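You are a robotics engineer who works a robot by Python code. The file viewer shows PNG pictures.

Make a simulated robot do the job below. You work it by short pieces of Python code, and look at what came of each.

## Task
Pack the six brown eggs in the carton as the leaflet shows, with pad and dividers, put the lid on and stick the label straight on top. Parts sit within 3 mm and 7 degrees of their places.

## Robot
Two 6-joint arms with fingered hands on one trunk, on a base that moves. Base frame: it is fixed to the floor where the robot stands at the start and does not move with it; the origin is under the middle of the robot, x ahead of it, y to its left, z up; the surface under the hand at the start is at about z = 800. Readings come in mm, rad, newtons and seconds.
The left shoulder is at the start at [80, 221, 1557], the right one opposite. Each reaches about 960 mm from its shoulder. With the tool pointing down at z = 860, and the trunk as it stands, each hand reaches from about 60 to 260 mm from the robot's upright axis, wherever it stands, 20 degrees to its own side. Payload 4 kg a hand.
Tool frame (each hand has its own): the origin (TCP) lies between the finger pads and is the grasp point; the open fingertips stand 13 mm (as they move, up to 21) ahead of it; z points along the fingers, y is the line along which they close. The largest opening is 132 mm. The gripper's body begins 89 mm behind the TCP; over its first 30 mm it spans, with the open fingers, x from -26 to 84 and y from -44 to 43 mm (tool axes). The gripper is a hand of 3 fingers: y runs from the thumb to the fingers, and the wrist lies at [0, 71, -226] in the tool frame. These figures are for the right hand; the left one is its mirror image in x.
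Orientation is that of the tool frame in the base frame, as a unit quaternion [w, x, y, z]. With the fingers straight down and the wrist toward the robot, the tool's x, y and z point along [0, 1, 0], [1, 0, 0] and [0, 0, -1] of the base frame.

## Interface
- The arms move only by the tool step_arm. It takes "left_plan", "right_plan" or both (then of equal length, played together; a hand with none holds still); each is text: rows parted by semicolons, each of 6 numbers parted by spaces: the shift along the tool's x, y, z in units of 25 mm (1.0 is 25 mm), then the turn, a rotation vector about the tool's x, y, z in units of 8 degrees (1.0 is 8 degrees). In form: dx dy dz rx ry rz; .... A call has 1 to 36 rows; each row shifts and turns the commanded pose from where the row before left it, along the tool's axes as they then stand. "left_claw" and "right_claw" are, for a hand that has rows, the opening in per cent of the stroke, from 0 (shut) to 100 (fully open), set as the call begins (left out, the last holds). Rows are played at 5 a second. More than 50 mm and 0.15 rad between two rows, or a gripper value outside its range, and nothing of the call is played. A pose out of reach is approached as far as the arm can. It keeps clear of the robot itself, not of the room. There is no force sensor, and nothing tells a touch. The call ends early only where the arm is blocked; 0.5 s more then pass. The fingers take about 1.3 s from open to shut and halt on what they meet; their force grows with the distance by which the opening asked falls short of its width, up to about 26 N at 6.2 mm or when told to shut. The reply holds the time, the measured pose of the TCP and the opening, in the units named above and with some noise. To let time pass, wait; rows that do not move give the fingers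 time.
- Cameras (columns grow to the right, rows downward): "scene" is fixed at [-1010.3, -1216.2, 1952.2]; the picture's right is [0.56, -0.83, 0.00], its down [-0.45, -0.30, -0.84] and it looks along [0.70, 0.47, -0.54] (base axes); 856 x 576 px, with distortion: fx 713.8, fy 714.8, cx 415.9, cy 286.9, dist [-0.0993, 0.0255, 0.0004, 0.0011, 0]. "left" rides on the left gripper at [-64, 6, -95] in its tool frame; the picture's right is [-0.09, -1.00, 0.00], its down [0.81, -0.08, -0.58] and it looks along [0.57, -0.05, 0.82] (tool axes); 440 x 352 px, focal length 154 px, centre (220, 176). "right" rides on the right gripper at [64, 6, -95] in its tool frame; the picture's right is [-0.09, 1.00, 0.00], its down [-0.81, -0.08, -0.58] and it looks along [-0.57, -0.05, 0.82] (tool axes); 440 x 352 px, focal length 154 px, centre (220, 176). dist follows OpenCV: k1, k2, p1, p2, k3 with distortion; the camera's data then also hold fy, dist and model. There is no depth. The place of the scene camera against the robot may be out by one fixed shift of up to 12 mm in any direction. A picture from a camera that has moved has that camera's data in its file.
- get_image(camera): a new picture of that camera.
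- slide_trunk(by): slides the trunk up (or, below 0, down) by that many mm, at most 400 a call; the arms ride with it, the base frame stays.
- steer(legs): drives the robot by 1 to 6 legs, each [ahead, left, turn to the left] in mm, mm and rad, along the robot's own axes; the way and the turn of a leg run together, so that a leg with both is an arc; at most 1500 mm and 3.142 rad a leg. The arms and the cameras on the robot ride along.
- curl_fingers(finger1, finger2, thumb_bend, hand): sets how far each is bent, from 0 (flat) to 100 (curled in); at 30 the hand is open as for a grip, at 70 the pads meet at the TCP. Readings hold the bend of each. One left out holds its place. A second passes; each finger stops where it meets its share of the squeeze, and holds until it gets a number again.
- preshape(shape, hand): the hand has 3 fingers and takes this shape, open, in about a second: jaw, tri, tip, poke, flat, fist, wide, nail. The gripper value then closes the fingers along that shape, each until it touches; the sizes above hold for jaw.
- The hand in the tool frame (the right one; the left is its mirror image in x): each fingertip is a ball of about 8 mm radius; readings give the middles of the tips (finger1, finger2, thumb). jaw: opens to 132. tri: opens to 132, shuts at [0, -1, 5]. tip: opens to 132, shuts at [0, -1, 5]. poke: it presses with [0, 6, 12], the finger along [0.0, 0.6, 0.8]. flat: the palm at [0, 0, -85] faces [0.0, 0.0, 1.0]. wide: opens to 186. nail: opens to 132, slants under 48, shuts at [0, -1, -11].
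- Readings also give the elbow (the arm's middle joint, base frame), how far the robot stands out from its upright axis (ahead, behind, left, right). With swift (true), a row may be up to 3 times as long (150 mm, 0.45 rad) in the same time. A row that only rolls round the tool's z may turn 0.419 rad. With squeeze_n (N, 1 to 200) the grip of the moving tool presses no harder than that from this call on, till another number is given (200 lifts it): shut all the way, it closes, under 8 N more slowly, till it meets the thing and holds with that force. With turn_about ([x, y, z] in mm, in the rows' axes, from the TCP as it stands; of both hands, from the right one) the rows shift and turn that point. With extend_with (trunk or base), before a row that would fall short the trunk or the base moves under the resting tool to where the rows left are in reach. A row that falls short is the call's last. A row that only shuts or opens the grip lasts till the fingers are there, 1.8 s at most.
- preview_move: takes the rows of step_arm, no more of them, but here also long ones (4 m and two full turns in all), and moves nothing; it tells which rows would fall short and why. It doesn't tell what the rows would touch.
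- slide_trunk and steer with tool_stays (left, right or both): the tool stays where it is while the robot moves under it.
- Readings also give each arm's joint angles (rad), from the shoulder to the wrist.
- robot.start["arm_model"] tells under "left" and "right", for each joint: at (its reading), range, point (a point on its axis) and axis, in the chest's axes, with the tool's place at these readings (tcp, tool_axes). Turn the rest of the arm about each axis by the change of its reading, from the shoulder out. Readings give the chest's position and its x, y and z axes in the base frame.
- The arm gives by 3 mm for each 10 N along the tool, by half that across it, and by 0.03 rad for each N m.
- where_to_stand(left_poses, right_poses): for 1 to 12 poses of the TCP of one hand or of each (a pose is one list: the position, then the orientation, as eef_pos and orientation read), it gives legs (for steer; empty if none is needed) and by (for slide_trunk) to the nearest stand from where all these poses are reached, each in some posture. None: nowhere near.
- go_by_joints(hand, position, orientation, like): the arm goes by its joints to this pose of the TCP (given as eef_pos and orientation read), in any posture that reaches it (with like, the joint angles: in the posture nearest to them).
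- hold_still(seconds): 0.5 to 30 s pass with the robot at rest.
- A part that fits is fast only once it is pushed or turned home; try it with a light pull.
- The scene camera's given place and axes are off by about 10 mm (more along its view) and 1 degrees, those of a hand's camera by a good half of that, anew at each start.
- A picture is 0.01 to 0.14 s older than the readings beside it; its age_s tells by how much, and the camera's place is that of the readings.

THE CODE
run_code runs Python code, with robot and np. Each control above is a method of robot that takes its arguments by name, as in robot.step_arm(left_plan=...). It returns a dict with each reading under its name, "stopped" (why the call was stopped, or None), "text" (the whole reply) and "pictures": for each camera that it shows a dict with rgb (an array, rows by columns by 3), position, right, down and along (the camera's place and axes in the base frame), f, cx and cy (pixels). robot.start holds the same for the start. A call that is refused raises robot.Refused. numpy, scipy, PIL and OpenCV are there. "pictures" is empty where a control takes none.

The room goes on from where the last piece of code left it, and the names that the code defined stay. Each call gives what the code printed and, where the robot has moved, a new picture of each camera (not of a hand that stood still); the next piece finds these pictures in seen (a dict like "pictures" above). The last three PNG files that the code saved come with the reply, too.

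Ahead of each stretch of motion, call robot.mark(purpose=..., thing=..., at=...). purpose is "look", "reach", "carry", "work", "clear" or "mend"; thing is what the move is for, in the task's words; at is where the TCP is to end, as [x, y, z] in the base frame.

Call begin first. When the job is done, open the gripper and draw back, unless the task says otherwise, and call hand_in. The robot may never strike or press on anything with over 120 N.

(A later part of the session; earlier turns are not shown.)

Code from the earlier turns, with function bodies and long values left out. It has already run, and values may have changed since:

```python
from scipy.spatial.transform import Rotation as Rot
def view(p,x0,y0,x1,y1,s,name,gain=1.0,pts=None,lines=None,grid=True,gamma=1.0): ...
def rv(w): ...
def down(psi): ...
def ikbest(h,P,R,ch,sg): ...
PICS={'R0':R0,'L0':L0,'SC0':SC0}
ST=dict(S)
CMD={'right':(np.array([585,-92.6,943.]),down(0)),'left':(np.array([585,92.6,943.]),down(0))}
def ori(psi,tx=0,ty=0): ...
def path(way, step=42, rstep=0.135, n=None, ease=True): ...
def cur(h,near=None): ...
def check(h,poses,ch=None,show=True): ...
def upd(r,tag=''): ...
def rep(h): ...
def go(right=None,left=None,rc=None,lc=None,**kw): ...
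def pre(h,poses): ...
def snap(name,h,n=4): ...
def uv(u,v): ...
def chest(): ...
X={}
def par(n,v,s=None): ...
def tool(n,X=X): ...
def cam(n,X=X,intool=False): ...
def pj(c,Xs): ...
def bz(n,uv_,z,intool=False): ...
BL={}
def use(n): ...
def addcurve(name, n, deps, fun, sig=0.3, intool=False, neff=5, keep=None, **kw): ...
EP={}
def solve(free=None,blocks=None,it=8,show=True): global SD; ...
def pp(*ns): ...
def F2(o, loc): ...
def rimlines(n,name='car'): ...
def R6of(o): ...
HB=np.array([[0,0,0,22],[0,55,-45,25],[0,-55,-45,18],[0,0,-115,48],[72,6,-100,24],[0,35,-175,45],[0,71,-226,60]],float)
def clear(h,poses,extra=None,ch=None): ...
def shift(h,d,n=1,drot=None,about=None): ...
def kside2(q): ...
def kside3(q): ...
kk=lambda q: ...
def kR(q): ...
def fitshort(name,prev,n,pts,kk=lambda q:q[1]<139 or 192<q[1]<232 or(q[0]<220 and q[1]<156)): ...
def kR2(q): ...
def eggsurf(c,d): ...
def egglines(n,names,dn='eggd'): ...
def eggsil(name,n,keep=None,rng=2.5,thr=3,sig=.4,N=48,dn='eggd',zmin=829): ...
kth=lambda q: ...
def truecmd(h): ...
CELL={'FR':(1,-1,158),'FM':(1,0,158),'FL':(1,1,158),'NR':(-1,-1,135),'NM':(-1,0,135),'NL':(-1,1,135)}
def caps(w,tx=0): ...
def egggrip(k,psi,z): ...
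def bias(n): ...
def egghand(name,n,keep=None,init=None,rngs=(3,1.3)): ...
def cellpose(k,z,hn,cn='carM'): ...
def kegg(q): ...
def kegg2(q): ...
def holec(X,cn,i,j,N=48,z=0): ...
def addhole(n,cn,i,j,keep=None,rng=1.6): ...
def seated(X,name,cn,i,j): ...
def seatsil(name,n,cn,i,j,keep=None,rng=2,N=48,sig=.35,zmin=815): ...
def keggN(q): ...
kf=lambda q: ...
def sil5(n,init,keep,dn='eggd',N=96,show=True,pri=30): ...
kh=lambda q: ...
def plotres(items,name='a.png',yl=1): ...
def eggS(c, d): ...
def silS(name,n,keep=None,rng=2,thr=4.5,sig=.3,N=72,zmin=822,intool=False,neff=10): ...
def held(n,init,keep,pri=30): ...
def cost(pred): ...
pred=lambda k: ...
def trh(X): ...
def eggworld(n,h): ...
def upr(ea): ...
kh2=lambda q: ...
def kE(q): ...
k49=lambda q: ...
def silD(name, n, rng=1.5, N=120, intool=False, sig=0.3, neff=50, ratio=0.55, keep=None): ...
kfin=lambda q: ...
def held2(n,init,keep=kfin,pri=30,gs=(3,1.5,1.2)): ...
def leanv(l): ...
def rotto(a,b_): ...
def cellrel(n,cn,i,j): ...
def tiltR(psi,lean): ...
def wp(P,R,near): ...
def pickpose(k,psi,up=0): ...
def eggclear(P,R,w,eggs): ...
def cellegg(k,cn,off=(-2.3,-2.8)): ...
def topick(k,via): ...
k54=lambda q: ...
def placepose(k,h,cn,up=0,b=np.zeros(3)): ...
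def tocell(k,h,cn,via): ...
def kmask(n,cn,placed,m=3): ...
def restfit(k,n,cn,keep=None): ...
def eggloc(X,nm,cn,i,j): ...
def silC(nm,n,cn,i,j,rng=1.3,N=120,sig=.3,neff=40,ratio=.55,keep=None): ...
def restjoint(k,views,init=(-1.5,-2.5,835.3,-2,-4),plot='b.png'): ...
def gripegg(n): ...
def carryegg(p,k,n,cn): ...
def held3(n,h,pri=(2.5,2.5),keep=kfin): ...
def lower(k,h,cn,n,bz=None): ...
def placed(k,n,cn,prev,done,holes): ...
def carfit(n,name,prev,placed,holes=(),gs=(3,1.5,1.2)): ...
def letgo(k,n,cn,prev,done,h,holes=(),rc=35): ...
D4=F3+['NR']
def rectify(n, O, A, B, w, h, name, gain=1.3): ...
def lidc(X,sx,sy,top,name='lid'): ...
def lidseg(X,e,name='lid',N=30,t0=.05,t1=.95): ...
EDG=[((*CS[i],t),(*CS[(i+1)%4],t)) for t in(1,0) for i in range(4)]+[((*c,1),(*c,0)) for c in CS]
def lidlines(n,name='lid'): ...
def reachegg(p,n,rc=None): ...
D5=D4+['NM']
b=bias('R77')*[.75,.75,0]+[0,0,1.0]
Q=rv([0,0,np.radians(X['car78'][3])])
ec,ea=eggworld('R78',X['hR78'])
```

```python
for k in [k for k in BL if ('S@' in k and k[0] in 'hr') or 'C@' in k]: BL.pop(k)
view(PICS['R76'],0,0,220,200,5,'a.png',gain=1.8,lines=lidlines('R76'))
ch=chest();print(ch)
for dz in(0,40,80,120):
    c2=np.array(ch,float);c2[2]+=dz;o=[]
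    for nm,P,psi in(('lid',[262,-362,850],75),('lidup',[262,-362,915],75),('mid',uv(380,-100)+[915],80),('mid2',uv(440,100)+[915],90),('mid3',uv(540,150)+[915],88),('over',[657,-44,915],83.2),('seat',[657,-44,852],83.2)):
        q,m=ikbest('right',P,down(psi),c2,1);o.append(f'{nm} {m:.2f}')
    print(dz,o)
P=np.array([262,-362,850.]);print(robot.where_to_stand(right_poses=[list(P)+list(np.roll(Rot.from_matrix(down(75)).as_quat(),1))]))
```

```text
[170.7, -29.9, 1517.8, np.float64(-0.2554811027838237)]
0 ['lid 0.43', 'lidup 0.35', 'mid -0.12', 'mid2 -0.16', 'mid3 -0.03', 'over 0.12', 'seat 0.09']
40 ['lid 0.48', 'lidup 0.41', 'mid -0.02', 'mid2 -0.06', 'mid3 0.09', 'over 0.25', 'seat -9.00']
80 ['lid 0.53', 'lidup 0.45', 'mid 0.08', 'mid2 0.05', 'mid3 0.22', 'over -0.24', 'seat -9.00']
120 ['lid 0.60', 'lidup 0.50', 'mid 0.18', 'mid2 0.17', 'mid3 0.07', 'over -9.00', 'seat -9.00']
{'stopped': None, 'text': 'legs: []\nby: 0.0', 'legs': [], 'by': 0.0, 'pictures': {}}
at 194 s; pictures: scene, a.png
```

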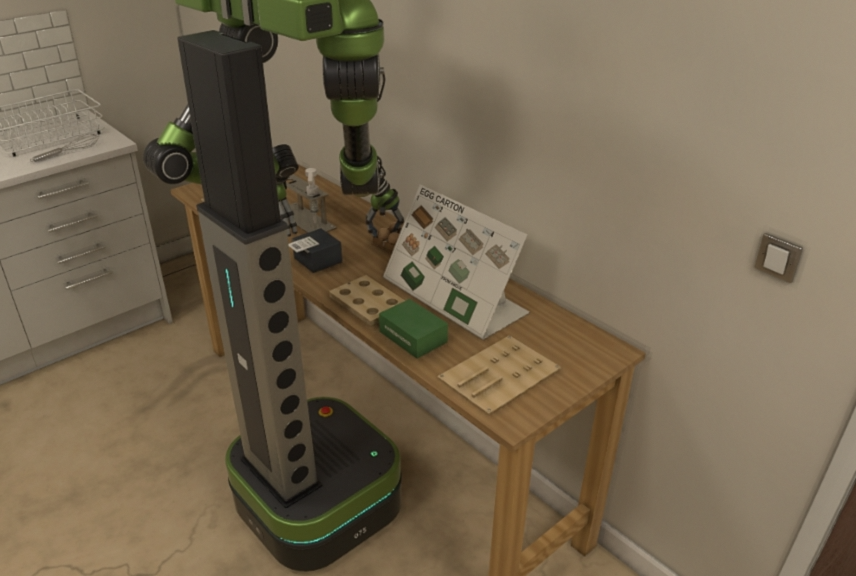

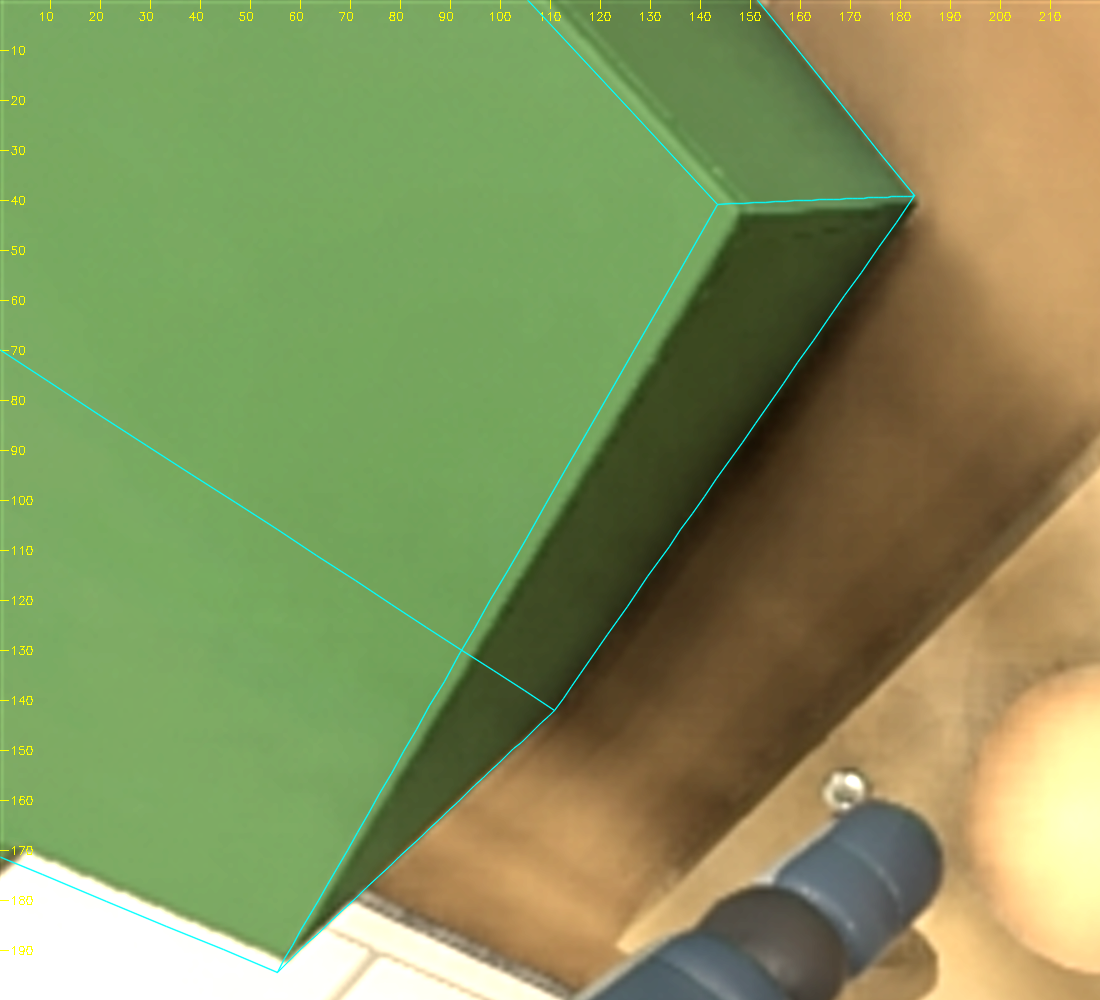

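```python
def lidedge(n,e,name='lid',rng=3,t0=.05,t1=.95,keep=None,w=None,pol=0,thr=3,sig=.4,N=40):
    c=cam(n);s=lidseg(X,EDG[e],name,200,t0,t1);ok=(s-c[0])@c[1][:,2]>15;q=pj(c,s);H,W=PICS[n]['rgb'].shape[:2]
    ok&=(q[:,0]>3)&(q[:,0]<W-4)&(q[:,1]>3)&(q[:,1]<H-4);ts=np.linspace(t0,t1,200)[ok]
    if len(ts)<8: return
    addcurve(f'{name}E{e}',n,[name,'lidd'],lambda X:lidseg(X,EDG[e],name,N,ts[0],ts[-1]),rng=rng,keep=keep,w=w,pol=pol,thr=thr,sig=sig)
BL.pop('lidpts')
for g in(6,2.5,1.5):
    for e in(1,2,3,7,10,11): lidedge('R76',e,rng=g)
    for e in(1,2,10): lidedge('R72',e,rng=g)
    for e in(0,1,2,3,4,7,8,9): lidedge('SC9',e,rng=min(g,1.5),sig=.6,thr=2)
    solve(['lid','lidd','dR76','dR72'],blocks=lambda k:k.startswith('lid'))
pp('lid','lidd','dR76','dR72')
view(PICS['R76'],0,0,220,200,5,'a.png',gain=1.8,lines=lidlines('R76'),pts=np.vstack([v for k,v in EP.items() if k.startswith('lidE') and 'R76' in k]))
for dz in(0,-20,20):
  for ty in(0,-8,-15):
    c2=np.array(ch,float);c2[2]+=dz;o=[]
    for nm,P,psi in(('lid',[270,-364,850],75),('lidup',[270,-364,900],75),('mid',uv(380,-100)+[900],110),('mid2',uv(440,100)+[900],120),('mid3',uv(540,150)+[915],105),('over',[664,-45,915],83.2),('seat',[664,-45,852],83.2)):
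        q,m=ikbest('right',P,ori(psi,0,ty),c2,1);o.append(f'{nm} {m:.2f}')
    print(dz,ty,o,q)
```

```text
rms 0.29 {}
rms 0.16 {}
rms 0.15 {}
lid [ 270.94 -364.08  862.11  -15.66] +- [0.46 0.31 0.45 0.07]
lidd [53.62 77.95 62.06] +- [0.32 0.36 0.48]
dR76 [ 0.31 -0.23  0.41 -0.2  -0.17  0.13] +- [0.4  0.38 0.39 0.85 0.87 0.85]
dR72 [ 0.1   0.26 -0.05 -0.17  0.07 -0.07] +- [0.44 0.4  0.47 0.86 0.89 0.86]
0 0 ['lid 0.45', 'lidup 0.41', 'mid 0.17', 'mid2 0.13', 'mid3 0.10', 'over 0.13', 'seat 0.00'] [-0.79  0.69  0.    0.45 -0.53 -1.61 -0.81]
0 -8 ['lid 0.38', 'lidup 0.32', 'mid 0.24', 'mid2 0.21', 'mid3 0.16', 'over 0.16', 'seat 0.27'] [-0.83  0.54  0.    0.72 -0.6  -1.65 -0.76]
0 -15 ['lid 0.32', 'lidup 0.26', 'mid 0.29', 'mid2 0.28', 'mid3 0.22', 'over 0.19', 'seat 0.37'] [-0.86  0.46  0.    0.84 -0.66 -1.64 -0.68]
-20 0 ['lid 0.43', 'lidup 0.34', 'mid 0.12', 'mid2 0.08', 'mid3 0.06', 'over 0.08', 'seat 0.20'] [-0.79  0.62  0.    0.65 -0.54 -1.72 -0.87]
-20 -8 ['lid 0.35', 'lidup 0.30', 'mid 0.20', 'mid2 0.16', 'mid3 0.12', 'over 0.11', 'seat 0.29'] [-0.83  0.5   0.    0.84 -0.6  -1.72 -0.81]
-20 -15 ['lid 0.29', 'lidup 0.23', 'mid 0.25', 'mid2 0.24', 'mid3 0.18', 'over 0.14', 'seat 0.31'] [-0.86  0.43  0.    0.95 -0.66 -1.7  -0.73]
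20 0 ['lid 0.47', 'lidup 0.42', 'mid 0.21', 'mid2 0.17', 'mid3 0.15', 'over 0.20', 'seat -9.00'] [-0.79  0.78  0.    0.21 -0.54 -1.46 -0.73]
20 -8 ['lid 0.40', 'lidup 0.34', 'mid 0.29', 'mid2 0.25', 'mid3 0.21', 'over 0.21', 'seat 0.10'] [-0.83  0.6   0.    0.55 -0.6  -1.56 -0.69]
20 -15 ['lid 0.35', 'lidup 0.28', 'mid 0.33', 'mid2 0.32', 'mid3 0.26', 'over 0.24', 'seat 0.26'] [-0.86  0.5   0.    0.71 -0.66 -1.57 -0.62]
at 194 s; pictures: a.png
```

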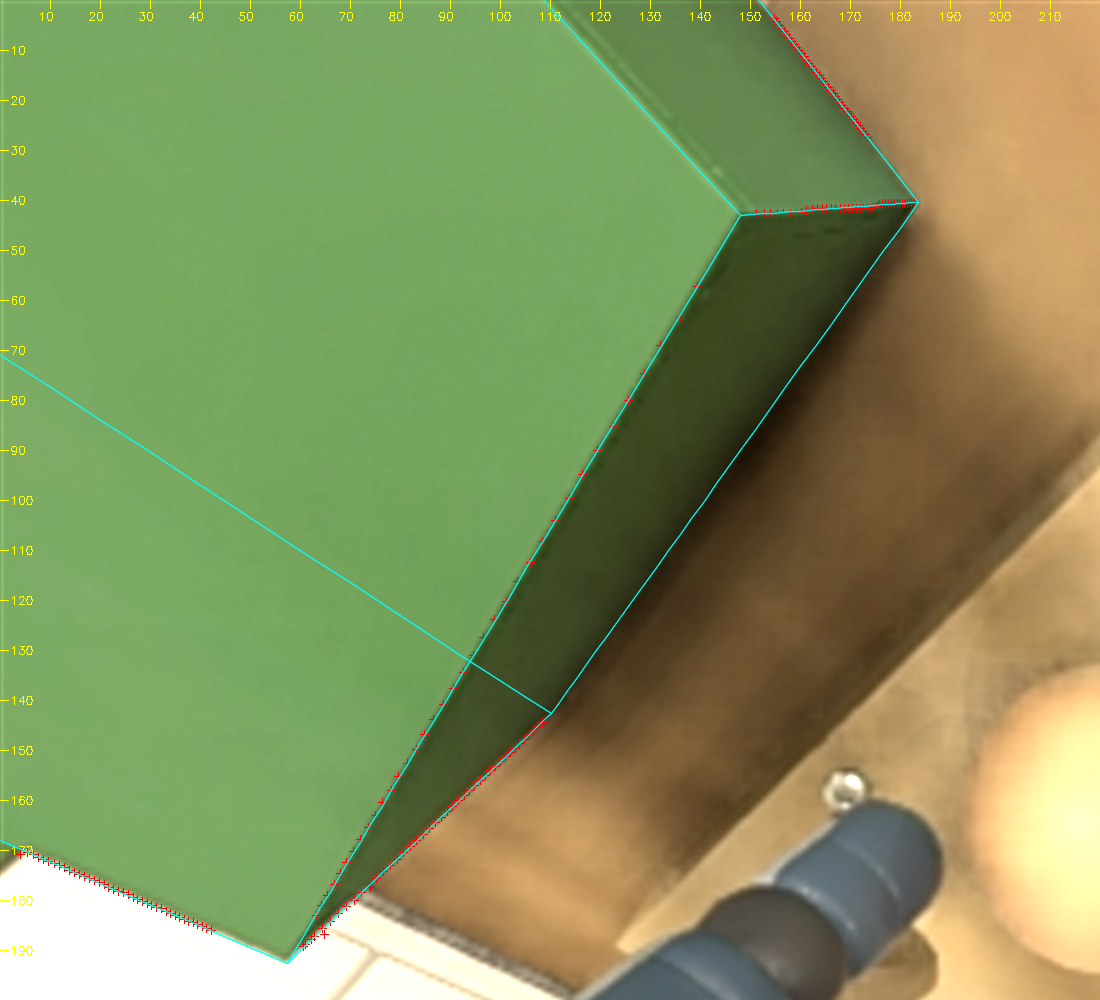

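```python
P,R=CMD['right'];c=cur('right',130)
p=[(P+[0,0,12],R),(P+[0,0,36],R),(P+[-5,4,56],ori(124,-1,-5)),(P+[-12,6,64],ori(123,0,-7))]
r=go(right=p)
robot.mark(purpose='reach',thing='lid',at=[271,-364,848])
r=robot.preshape(shape='wide',hand='right');upd(r);rep('right');print(ST['right_fingertips'])
snap('R80','right',8);use('R80')
view(PICS['R80'],0,0,440,352,2.8,'a.png',gain=1.5,lines=rimlines('R80','car77'))
```

```text
right t 195.5 meas [630.8   8.9 910.5] [123.05   0.1   -6.79] | meas-cmd [-1.07  0.73  1.26] [-0.2   0.12  0.05] | w 43.2 bend [57.0, 57.0, 57.0] q [-0.953, 0.316, 0.0, 1.255, -0.707, -1.559, -1.401] chest [170.6, -29.9, 1517.9] stopped None
right t 196.4 meas [631.    8.8 910.4] [123.05   0.1   -6.79] | meas-cmd [-0.87  0.63  1.16] [-0.2   0.12  0.05] | w 183.2 bend [6.0, 6.0, 21.0] q [-0.953, 0.316, 0.0, 1.255, -0.705, -1.559, -1.401] chest [170.5, -29.9, 1517.9] stopped None
[[12.1, 98.7, -9.8], [-12.3, 98.2, -9.9], [0.0, -101.0, -12.7]]
at 196 s; pictures: scene, right, a.png
```

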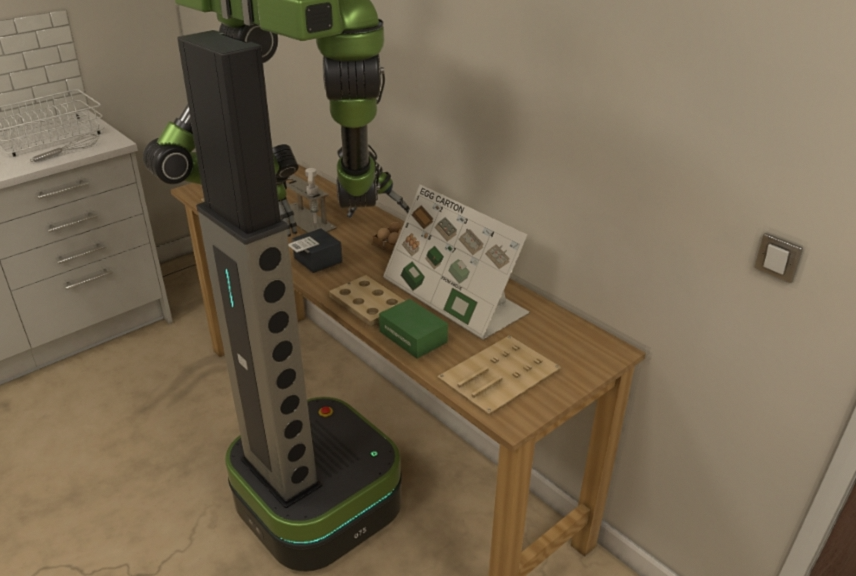

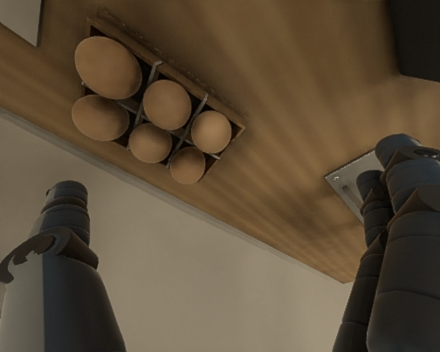

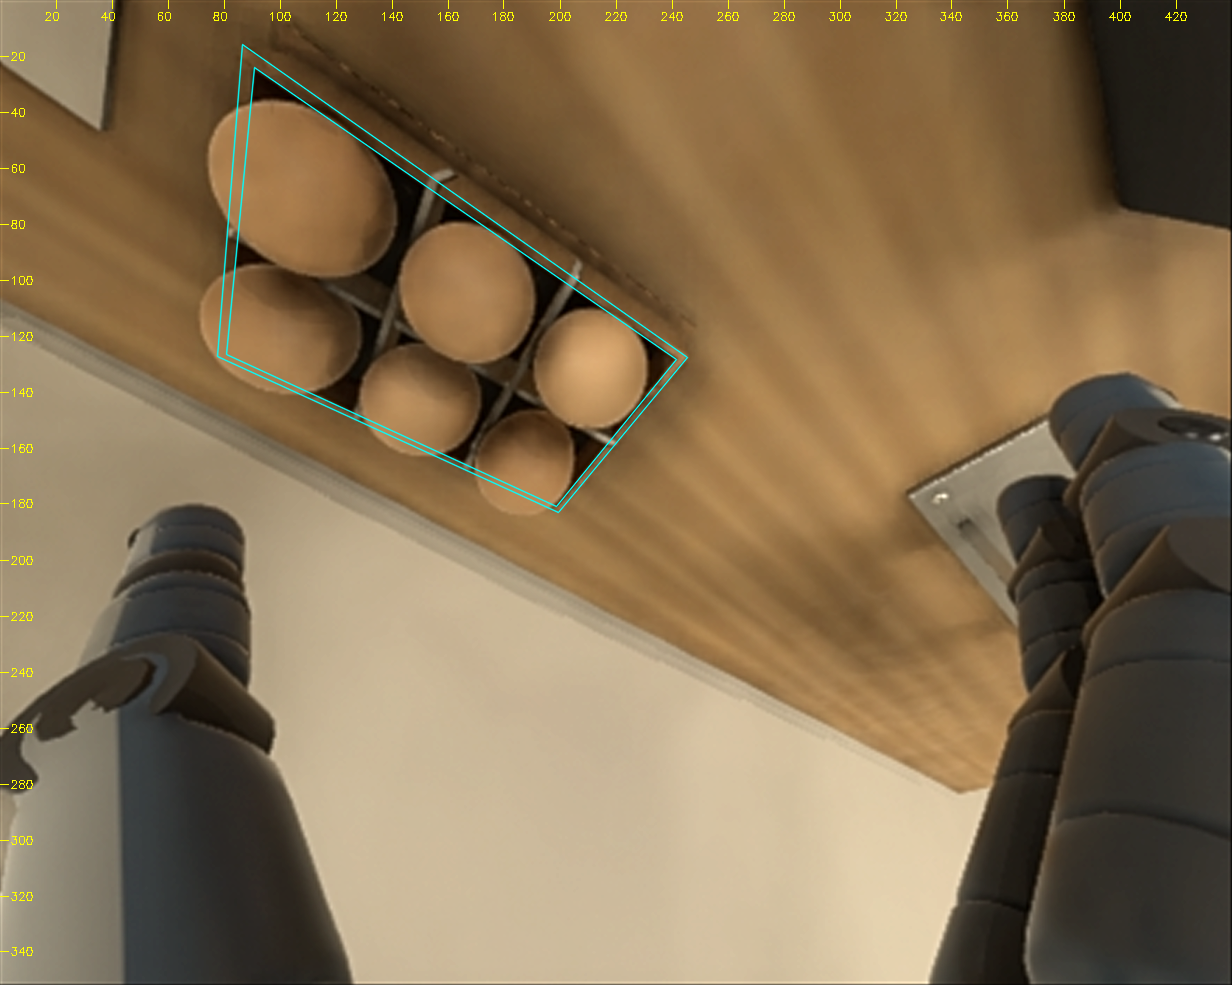

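```python
view(PICS['R80'],0,160,160,352,6,'a.png',gain=2.2)
view(PICS['R80'],300,110,440,352,5,'b.png',gain=2.5)
c=cam('R80',X,True)
def ontool(q,x):
    from scipy.optimize import least_squares
    return least_squares(lambda v:pj(c,np.array([[x,v[0],v[1]]]))[0]-q,[-80 if q[0]<220 else 80,-30]).x.round(1)
for q in[(67,197),(65,215),(55,250),(50,265),(58,300),(62,345)]: print('thumb',q,ontool(q,0))
for q in[(395,150),(408,172),(425,205),(420,250),(420,320)]: print('f1',q,ontool(q,12))
for q in[(370,183),(375,205),(378,235),(365,280),(355,330)]: print('f2',q,ontool(q,-12))
print(pj(c,np.array(ST['right_fingertips'])))
```

```text
thumb (67, 197) [-97.8 -13.2]
thumb (65, 215) [-85.6 -28.6]
thumb (55, 250) [-72.4 -48.9]
thumb (50, 265) [-68.6 -55.2]
thumb (58, 300) [-54.6 -66.7]
thumb (62, 345) [-44.2 -76.8]
f1 (395, 150) [93.1 -9.2]
f1 (408, 172) [ 81.3 -28.8]
f1 (425, 205) [ 69.3 -47.3]
f1 (420, 250) [ 52.9 -62.3]
f1 (420, 320) [ 39.4 -75.9]
f2 (370, 183) [92.7 -6.9]
f2 (375, 205) [ 81.5 -25. ]
f2 (378, 235) [ 69.1 -42.6]
f2 (365, 280) [ 50.7 -60. ]
f2 (355, 330) [ 38.2 -73. ]
[[407.26 149.36]
 [383.11 185.67]
 [ 62.85 196.83]]
at 196 s; pictures: a.png, b.png
```

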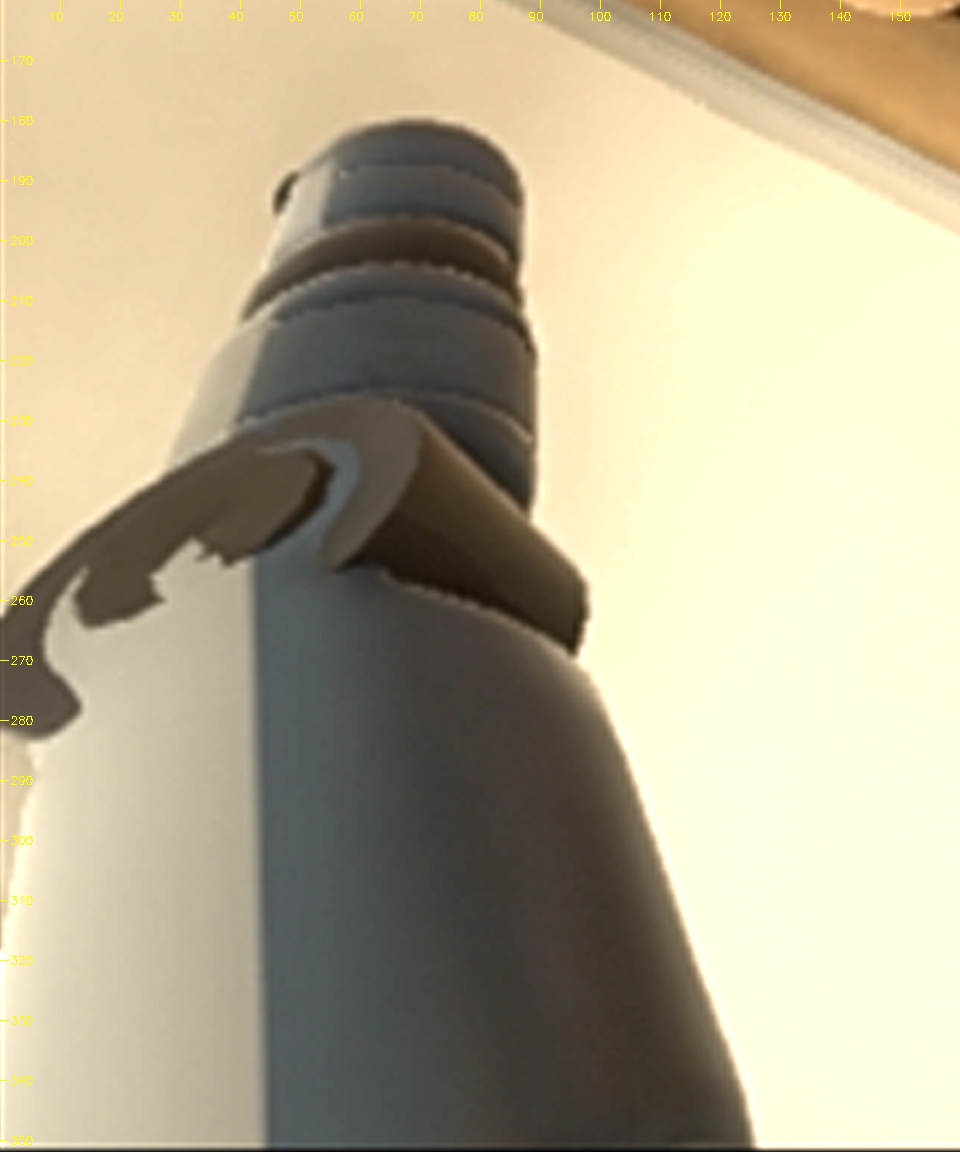

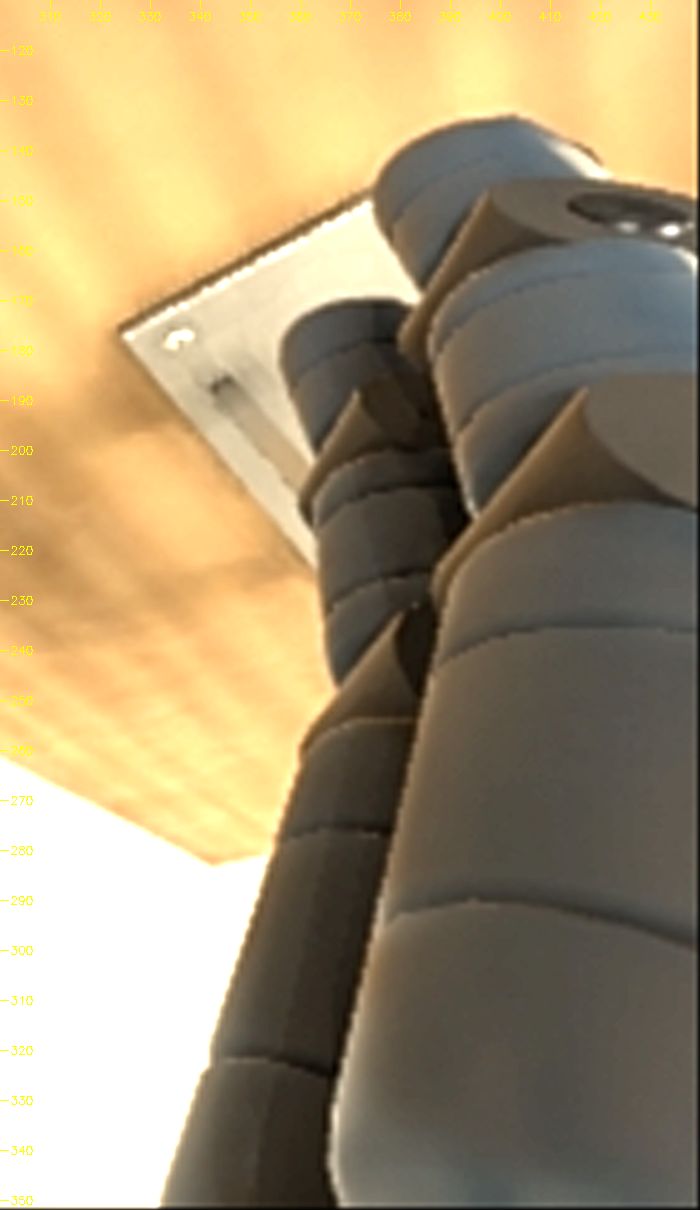

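```python
print(PICS['R1']['tips'])
c=cam('R1',X,True)
L=[]
for x,s in((0,-1),(12,1),(-12,1)):
    for y in range(50,101,10): L.append(pj(c,np.array([[x,s*y,z] for z in(-60,10)],float)))
    if x!=-12:
        for z in range(-60,11,10): L.append(pj(c,np.array([[x,s*y,z] for y in(50,100)],float)))
view(PICS['R1'],20,150,160,300,7,'a.png',gain=2.2,lines=L[:14],pts=pj(c,PICS['R1']['tips']))
view(PICS['R1'],290,110,440,260,7,'b.png',gain=2.2,lines=L[14:28],pts=pj(c,PICS['R1']['tips']))
```

```text
[[ 11.8  73.4   5.3]
 [-11.1  73.6   4.9]
 [  0.4 -74.7   3.9]]
at 196 s; pictures: a.png, b.png
```

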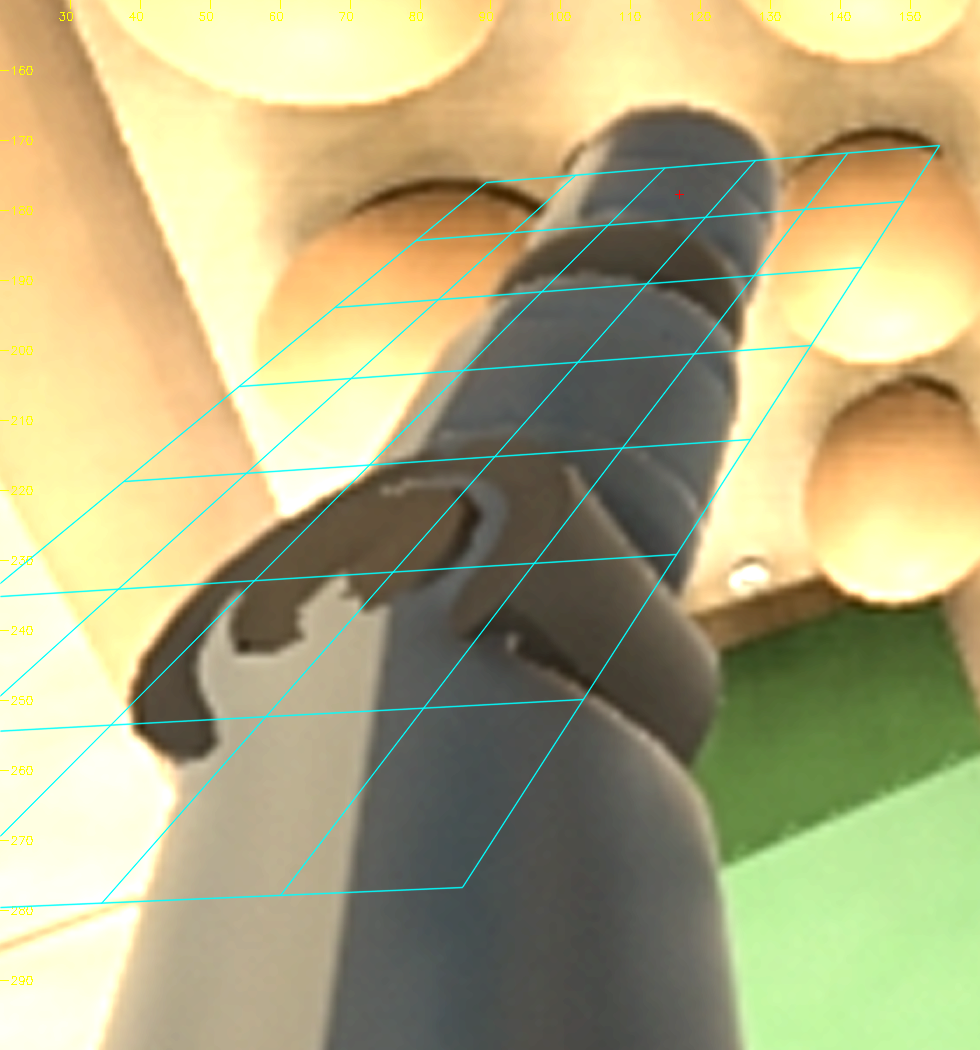

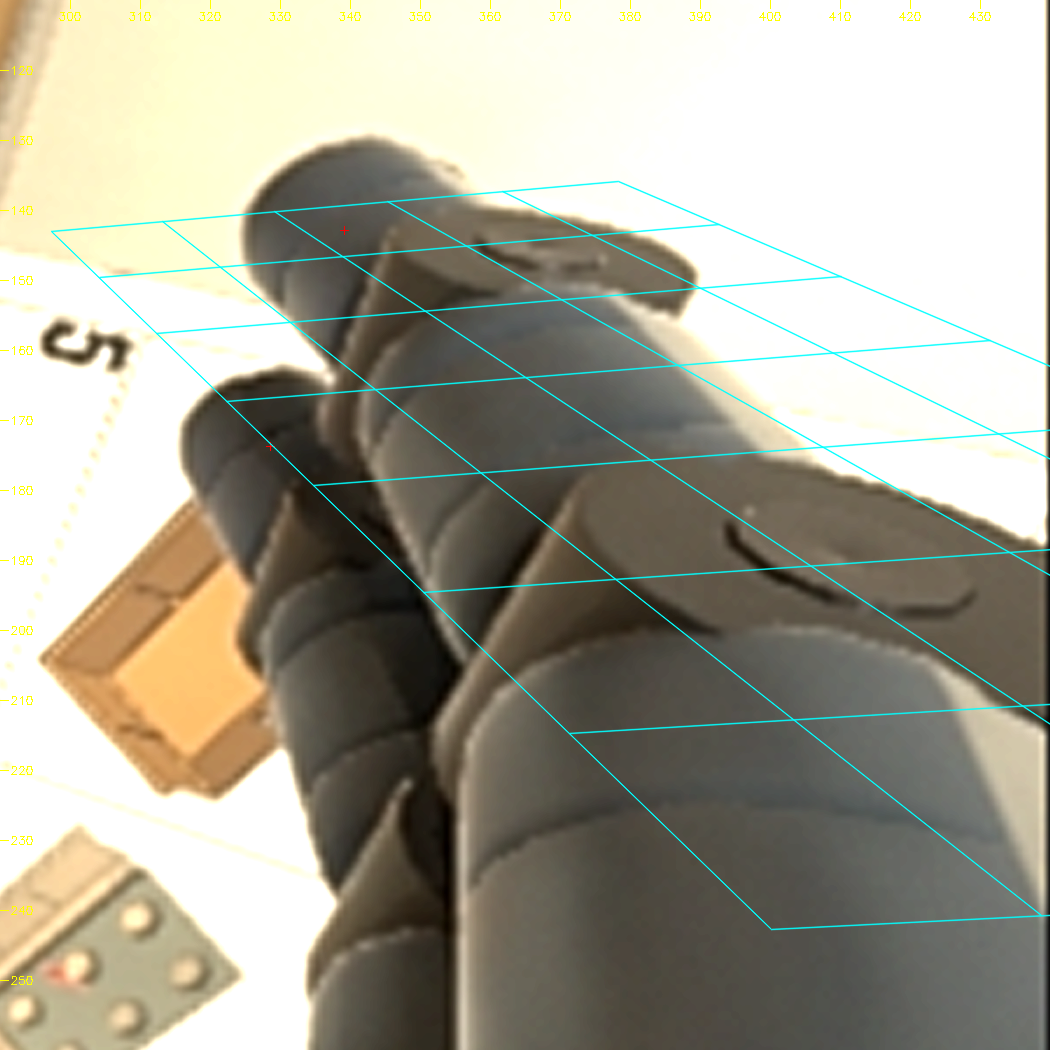

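```python
HB0=HB.copy()
HBW=np.vstack([HB0[3:],[[x,s*y,z,r_] for x,s in((12,1),(-12,1),(0,-1)) for y,z,r_ in((100,-11,10),(84,-28,11),(69,-47,13),(50,-65,14))]])
HB=HBW
TY=-12
def lidgrip(up=0):
    l=X['lid'];return list(l[:2])+[l[2]-15.5+up,l[3]+90,0,TY]
def lhgap(poses):
    q=np.array(ST['right_joint angles']);ch=chest();Pl,Rl=CMD['left'];B=HB0*[-1,1,1,1];B=np.vstack([B,[[x,s*y,z,12] for x,s in((12,1),(-12,1),(0,-1)) for y,z in((74,5),(66,-30))]]);Lp=Pl+B[:,:3]@Rl.T;o=[]
    for p_,r_ in poses:
        pts=p_+HB[:,:3]@r_.T;o.append(int((np.linalg.norm(pts[:,None]-Lp[None],axis=2)-HB[:,3,None]-B[None,:,3]).min()))
    print('left hand gap',o)
CMD['left']=truecmd('left');print(cur('left'))
W=[cur('right',120),uv(540,135)+[908,120,0,-6],uv(445,85)+[903,116,0,-5],uv(385,-30)+[900,108,0,-8],uv(358,-170)+[900,90,0,TY],lidgrip(48),lidgrip(26)]
p=path(W,step=45)
print(len(p),np.round([q[0] for q in p]).tolist());clear('right',p);lhgap(p);check('right',p)
g=lidgrip();pre('right',p+[(np.array(g[:3]),ori(*g[3:]))])
```

```text
[np.float64(379.2947116480095), np.float64(212.31267083823798), np.float64(934.1902681534837), np.float64(-104.01762497735152), np.float64(0.057278430682140134), np.float64(0.1719236444591777)]
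15 [[611.0, 5.0, 909.0], [568.0, -1.0, 908.0], [526.0, -9.0, 907.0], [484.0, -18.0, 905.0], [443.0, -33.0, 903.0], [411.0, -61.0, 901.0], [385.0, -95.0, 900.0], [361.0, -131.0, 900.0], [341.0, -169.0, 900.0], [323.0, -208.0, 900.0], [307.0, -248.0, 900.0], [293.0, -289.0, 900.0], [281.0, -330.0, 899.0], [271.0, -364.0, 888.0], [271.0, -364.0, 873.0]]
leaflet gap [92, 76, 43, 18, 31, 54, 71, 87, 102, 117, 130, 141, 150, 141, 134] wall gap 100.0
left hand gap [91, 59, 32, 12, 9, 31, 67, 105, 144, 182, 219, 255, 292, 325, 327]
right 15 0.42/5 0.34/5 0.26/5 0.19/5 0.13/5 0.10/5 0.10/5 0.10/5 0.10/5 0.12/5 0.17/5 0.29/5 0.29/2! 0.30/2! 0.32/2 [ 0.09 -0.83  0.    2.08 -0.77 -1.12 -1.27]
every row is in reach
right fingertips at the last pose, as now bent (base frame): [[285.0, -265.0, 854.0], [307.0, -272.0, 859.0], [241.0, -461.0, 859.0]]
at 196 s; pictures: scene
```

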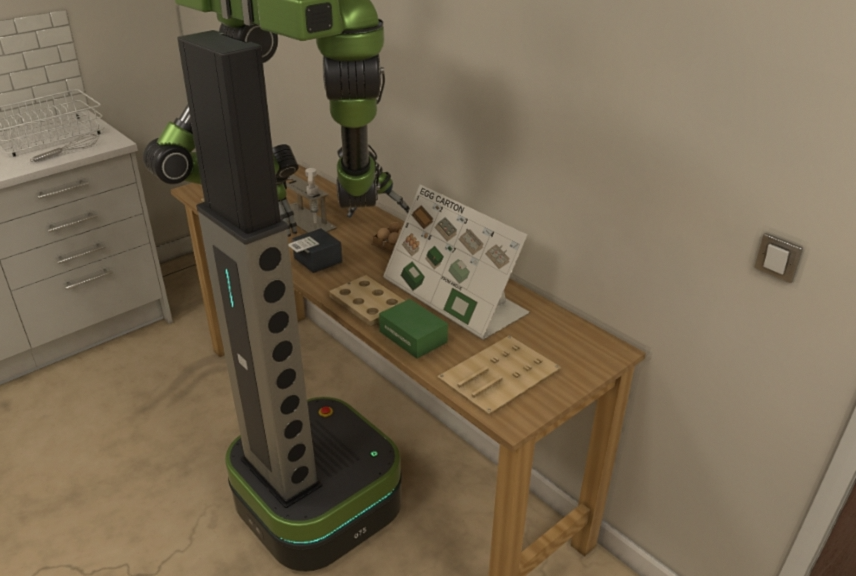

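```python
r=robot.get_image(camera='left');
snap('L7','left',8);use('L7')
lab=np.array([X['lab%d'%i] for i in(1,2,3,4,1)])
view(PICS['L7'],80,0,380,270,4,'a.png',gain=1.3,lines=[pj(cam('L7'),lab)])
view(PICS['R54'],190,225,330,335,8,'b.png',gain=1.5,lines=[pj(cam('R54'),lab)])
view(PICS['SC9'],280,220,350,280,14,'c.png',gain=1.6,lines=[pj(cam('SC9'),lab)])
print(tool('L7')[0],CMD['left'][0],ST['left_joint angles'],ST['left_fingertips'])
```

```text
[380.57 213.99 933.1 ] [379.29 212.31 934.19] [-0.031, -0.894, 0.0, 2.299, -0.703, -1.47, -1.431] [[-12.1, 74.0, 5.2], [12.9, 74.7, 4.7], [0.2, -74.8, 4.6]]
at 196 s; pictures: a.png, b.png, c.png
```

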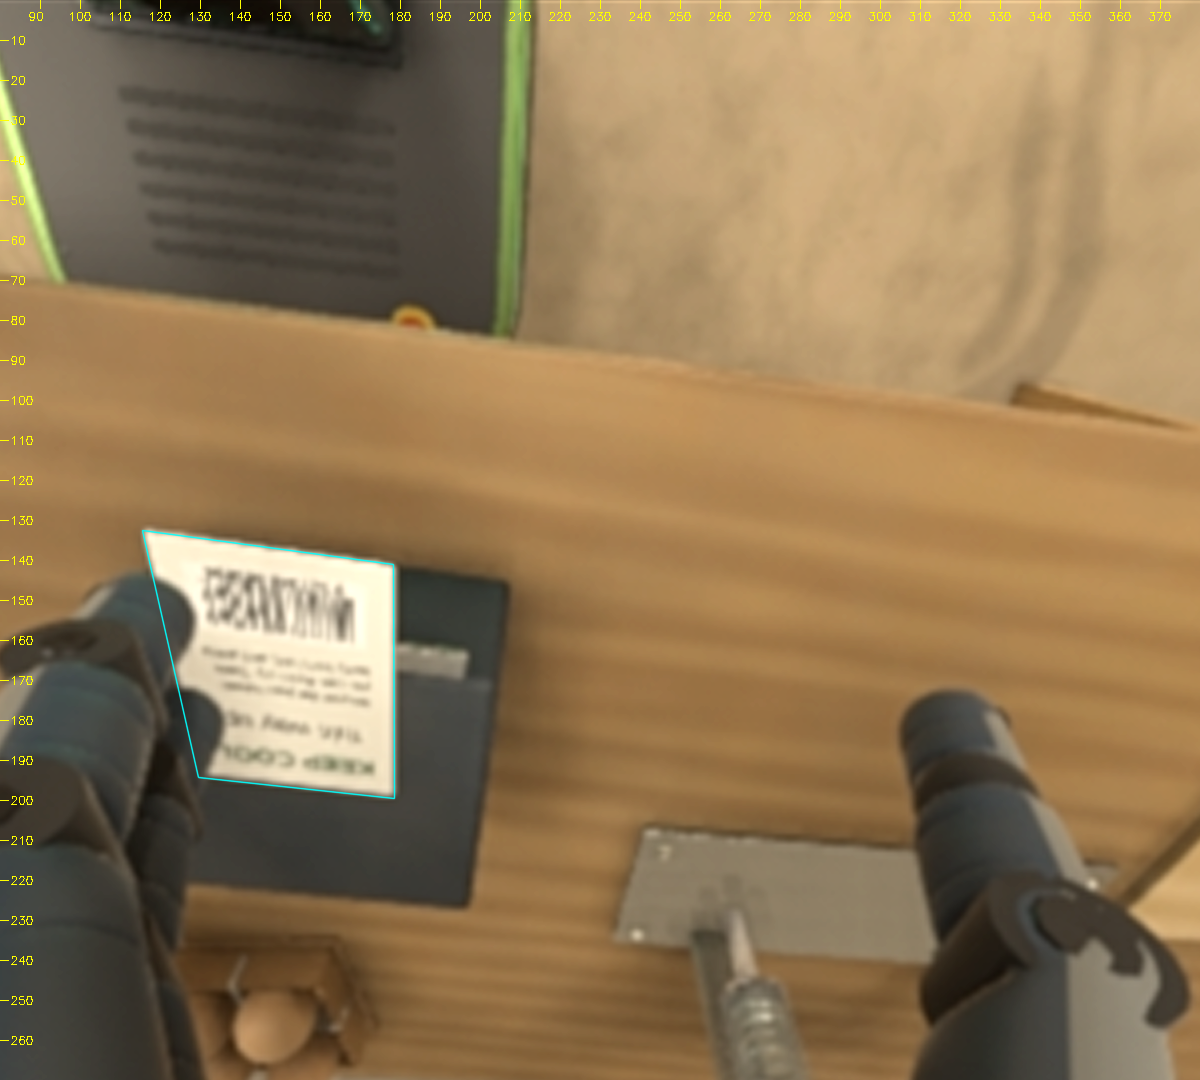

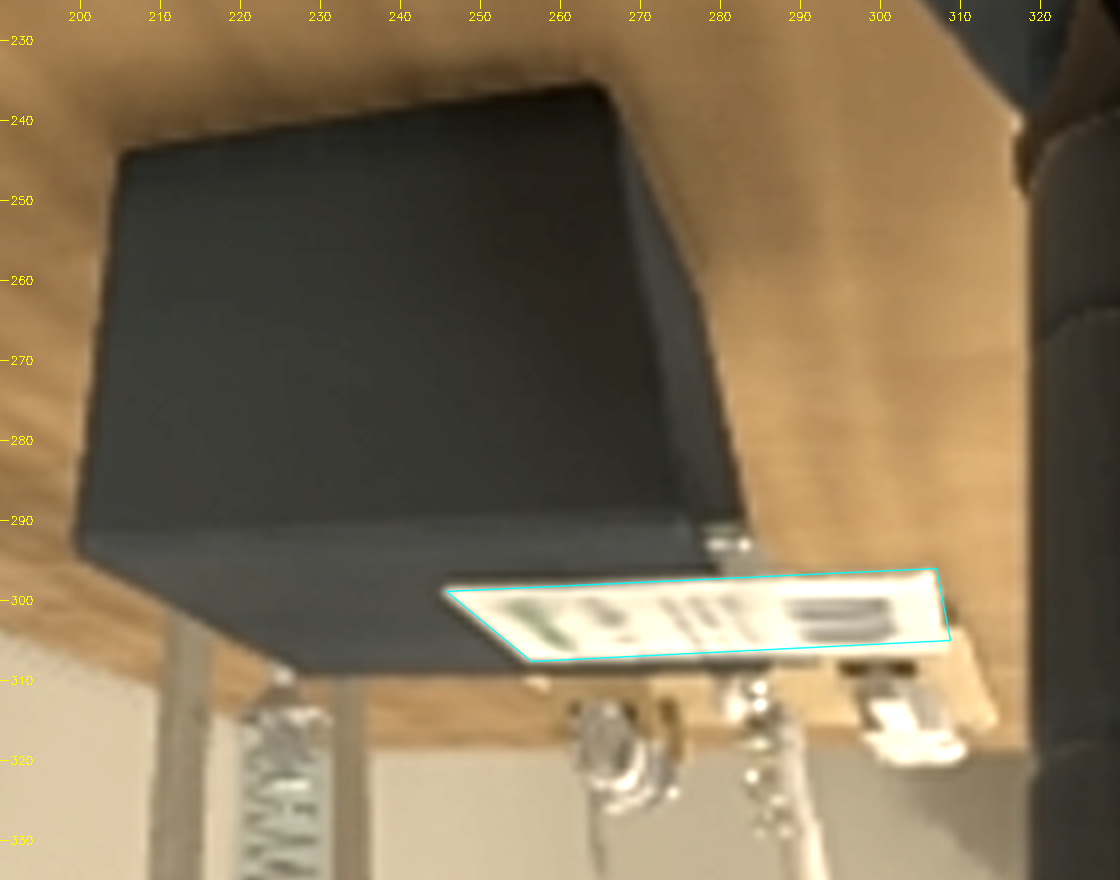

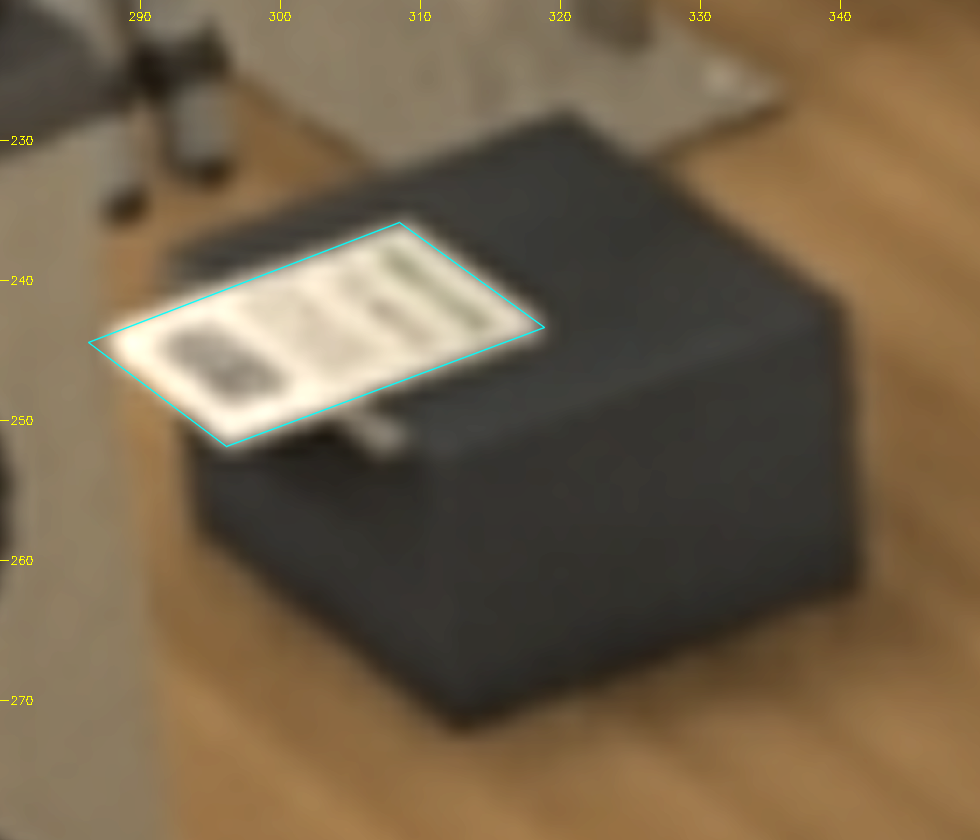

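```python
par('dis',[445,115,870,-17]);par('disd',[50,55,70])
def disc(X,sx,sy,top): 
    d=X['disd'];return F2(X['dis'],[sx*d[0],sy*d[1],0 if top else -d[2]])[0]
obs2=[('R54',1,-1,1,(199.5,293)),('R54',-1,-1,1,(276.5,289)),('R54',1,1,1,(227,309.5)),('R54',1,-1,0,(205,244)),('R54',-1,-1,0,(266,235.5)),('R54',-1,1,0,(278,262)),
('SC9',-1,1,1,(291.5,238)),('SC9',1,1,1,(320.7,227.7)),('SC9',1,-1,1,(340.7,242)),('SC9',-1,-1,1,(311,252)),('SC9',-1,-1,0,(313,272.7)),('SC9',1,-1,0,(342,262)),('SC9',-1,1,0,(294,258)),
('L7',-1,1,1,(202.7,170)),('L7',1,1,1,(197,226.7)),('L7',-1,1,0,(207.3,145.5))]
BL['dispts']=(['dis','disd','dL7','dR54'],lambda X:np.concatenate([(pj(cam(n,X),disc(X,a,b,t)[None])[0]-q)/.6 for n,a,b,t,q in obs2]))
BL['disz']=(['dis','disd'],lambda X:np.array([(X['dis'][2]-X['disd'][2]-800)/.3]))
par('lab',[397.4,131.1,876,-17.7,0,0]);par('labd',[40.3,30.3])
def labpt(X,loc,name='lab'):
    o=X[name];return np.atleast_2d(loc)@(rv([0,0,np.radians(o[3])])@rv([np.radians(o[4]),np.radians(o[5]),0])).T+o[:3]
def labseg(X,s,name='lab',t0=-.9,t1=.9,N=24):
    d=X['labd'];t=np.linspace(t0,t1,N);o=np.ones(N)
    loc=[np.c_[-d[0]*o,t*d[1]],np.c_[t*d[0],-d[1]*o],np.c_[d[0]*o,t*d[1]],np.c_[t*d[0],d[1]*o]][s];return labpt(X,np.c_[loc,0*t],name)
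def labedges(n,sides,name='lab',rng=2,keep=None,sig=.35,thr=5):
    for s in sides:
        c=cam(n);q=pj(c,labseg(X,s,name));t=q[13]-q[11];pol=np.sign(np.array([-t[1],t[0]])@(pj(c,X[name][None,:3])[0]-q[12]))
        addcurve(f'{name}S{s}',n,[name,'labd'],lambda X,s=s:labseg(X,s,name),rng=rng,pol=pol,keep=keep,thr=thr,sig=sig,along=0)
def lablines(n,name='lab'): return [pj(cam(n),labseg(X,s,name,-1,1,2)) for s in range(4)]
for g in(2,1.2):
    labedges('L7',[0,1,2,3],rng=g,keep=lambda q:not(q[0]<137 and 141<q[1]<196));
    for n in('R54','R55'): labedges(n,[0,1,2,3],rng=g)
    labedges('SC9',[0,1,2,3],rng=g,sig=.6)
    solve(['dis','disd','lab','labd','dL7','dR54','dR55'],blocks=lambda k:k.startswith('dis') or k.startswith('labS'))
pp('dis','disd','lab','labd','dL7')
Q=rv([0,0,-np.radians(X['dis'][3])]);print('label in dispenser frame',Q@(X['lab'][:3]-X['dis'][:3]))
for z in(868,870,872,875):
    print(z,[ (Q@(bz(n,q,z)-X['dis'][:3])).round(1).tolist() for n,q in(('L7',(197,162.5)),('L7',(197,169.7)),('R54',(278.3,292.5)),('R54',(284.3,292.5)),('SC9',(308.8,251)),('SC9',(307,252.3)))])
DE=[[disc(X,*a),disc(X,*b)] for a,b in EDG]
view(PICS['R54'],230,275,320,320,12,'b.png',gain=2,lines=[pj(cam('R54'),np.array(e)) for e in DE]+lablines('R54'))
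view(PICS['L7'],105,120,220,235,9,'a.png',gain=1.3,lines=[pj(cam('L7'),np.array(e)) for e in DE]+lablines('L7'))
```

```text
rms 0.34 {}
rms 0.23 {}
dis [442.8  116.99 872.22 -18.05] +- [0.65 0.63 0.5  0.29]
disd [54.22 57.97 72.04] +- [0.38 0.63 0.52]
lab [398.06 131.2  875.64 -17.79   0.41   0.18] +- [0.39 0.47 0.31 0.29 0.17 0.24]
labd [40.65 30.58] +- [0.19 0.19]
dL7 [ 0.73 -0.09  0.5  -0.08 -0.11  0.12] +- [0.36 0.5  0.43 0.89 0.89 0.89]
label in dispenser frame [-46.94  -0.35   3.41]
Traceback (most recent call last):
  File "code172", line 28, in <module>
    print(z,[ (Q@(bz(n,q,z)-X['dis'][:3])).round(1).tolist() for n,q in(('L7',(197,162.5)),('L7',(197,169.7)),('R54',(278.3,292.5)),('R54',(284.3,292.5)),('SC9',(308.8,251)),('SC9',(307,252.3)))])
               ~^^~~~~~~~~~~~~~~~~~~~~~~~
ValueError: matmul: Input operand 1 has a mismatch in its core dimension 0, with gufunc signature (n?,k),(k,m?)->(n?,m?) (size 1 is different from 3)
at 196 s; pictures: none, as the robot has not moved
```

```python
for z in(868,870,872,875):
    print(z,[ (Q@(np.ravel(bz(n,q,z))-X['dis'][:3])).round(1)[:2].tolist() for n,q in(('L7',(197,162.5)),('L7',(197,169.7)),('R54',(278.3,292.5)),('R54',(284.3,292.5)),('SC9',(308.8,251)),('SC9',(307,252.3)))])
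DE=[[disc(X,*a),disc(X,*b)] for a,b in EDG]
view(PICS['R54'],230,275,320,320,12,'b.png',gain=2,lines=[pj(cam('R54'),np.array(e)) for e in DE]+lablines('R54'))
view(PICS['L7'],105,120,220,235,9,'a.png',gain=1.3,lines=[pj(cam('L7'),np.array(e)) for e in DE]+lablines('L7'))
view(PICS['R55'],230,275,320,320,12,'c.png',gain=2.2)
```

```text
868 [[-61.0, 49.7], [-51.0, 50.5], [-52.7, -22.5], [-60.7, -21.1], [-49.1, -39.5], [-57.6, -42.9]]
870 [[-62.2, 49.9], [-52.3, 50.6], [-53.7, -32.0], [-61.4, -30.7], [-50.8, -42.6], [-59.3, -46.0]]
872 [[-63.4, 50.0], [-53.6, 50.8], [-54.7, -41.5], [-62.1, -40.3], [-52.5, -45.8], [-60.9, -49.2]]
875 [[-65.2, 50.3], [-55.6, 51.0], [-56.1, -55.8], [-63.2, -54.7], [-55.0, -50.5], [-63.4, -53.8]]
at 196 s; pictures: b.png, a.png, c.png
```

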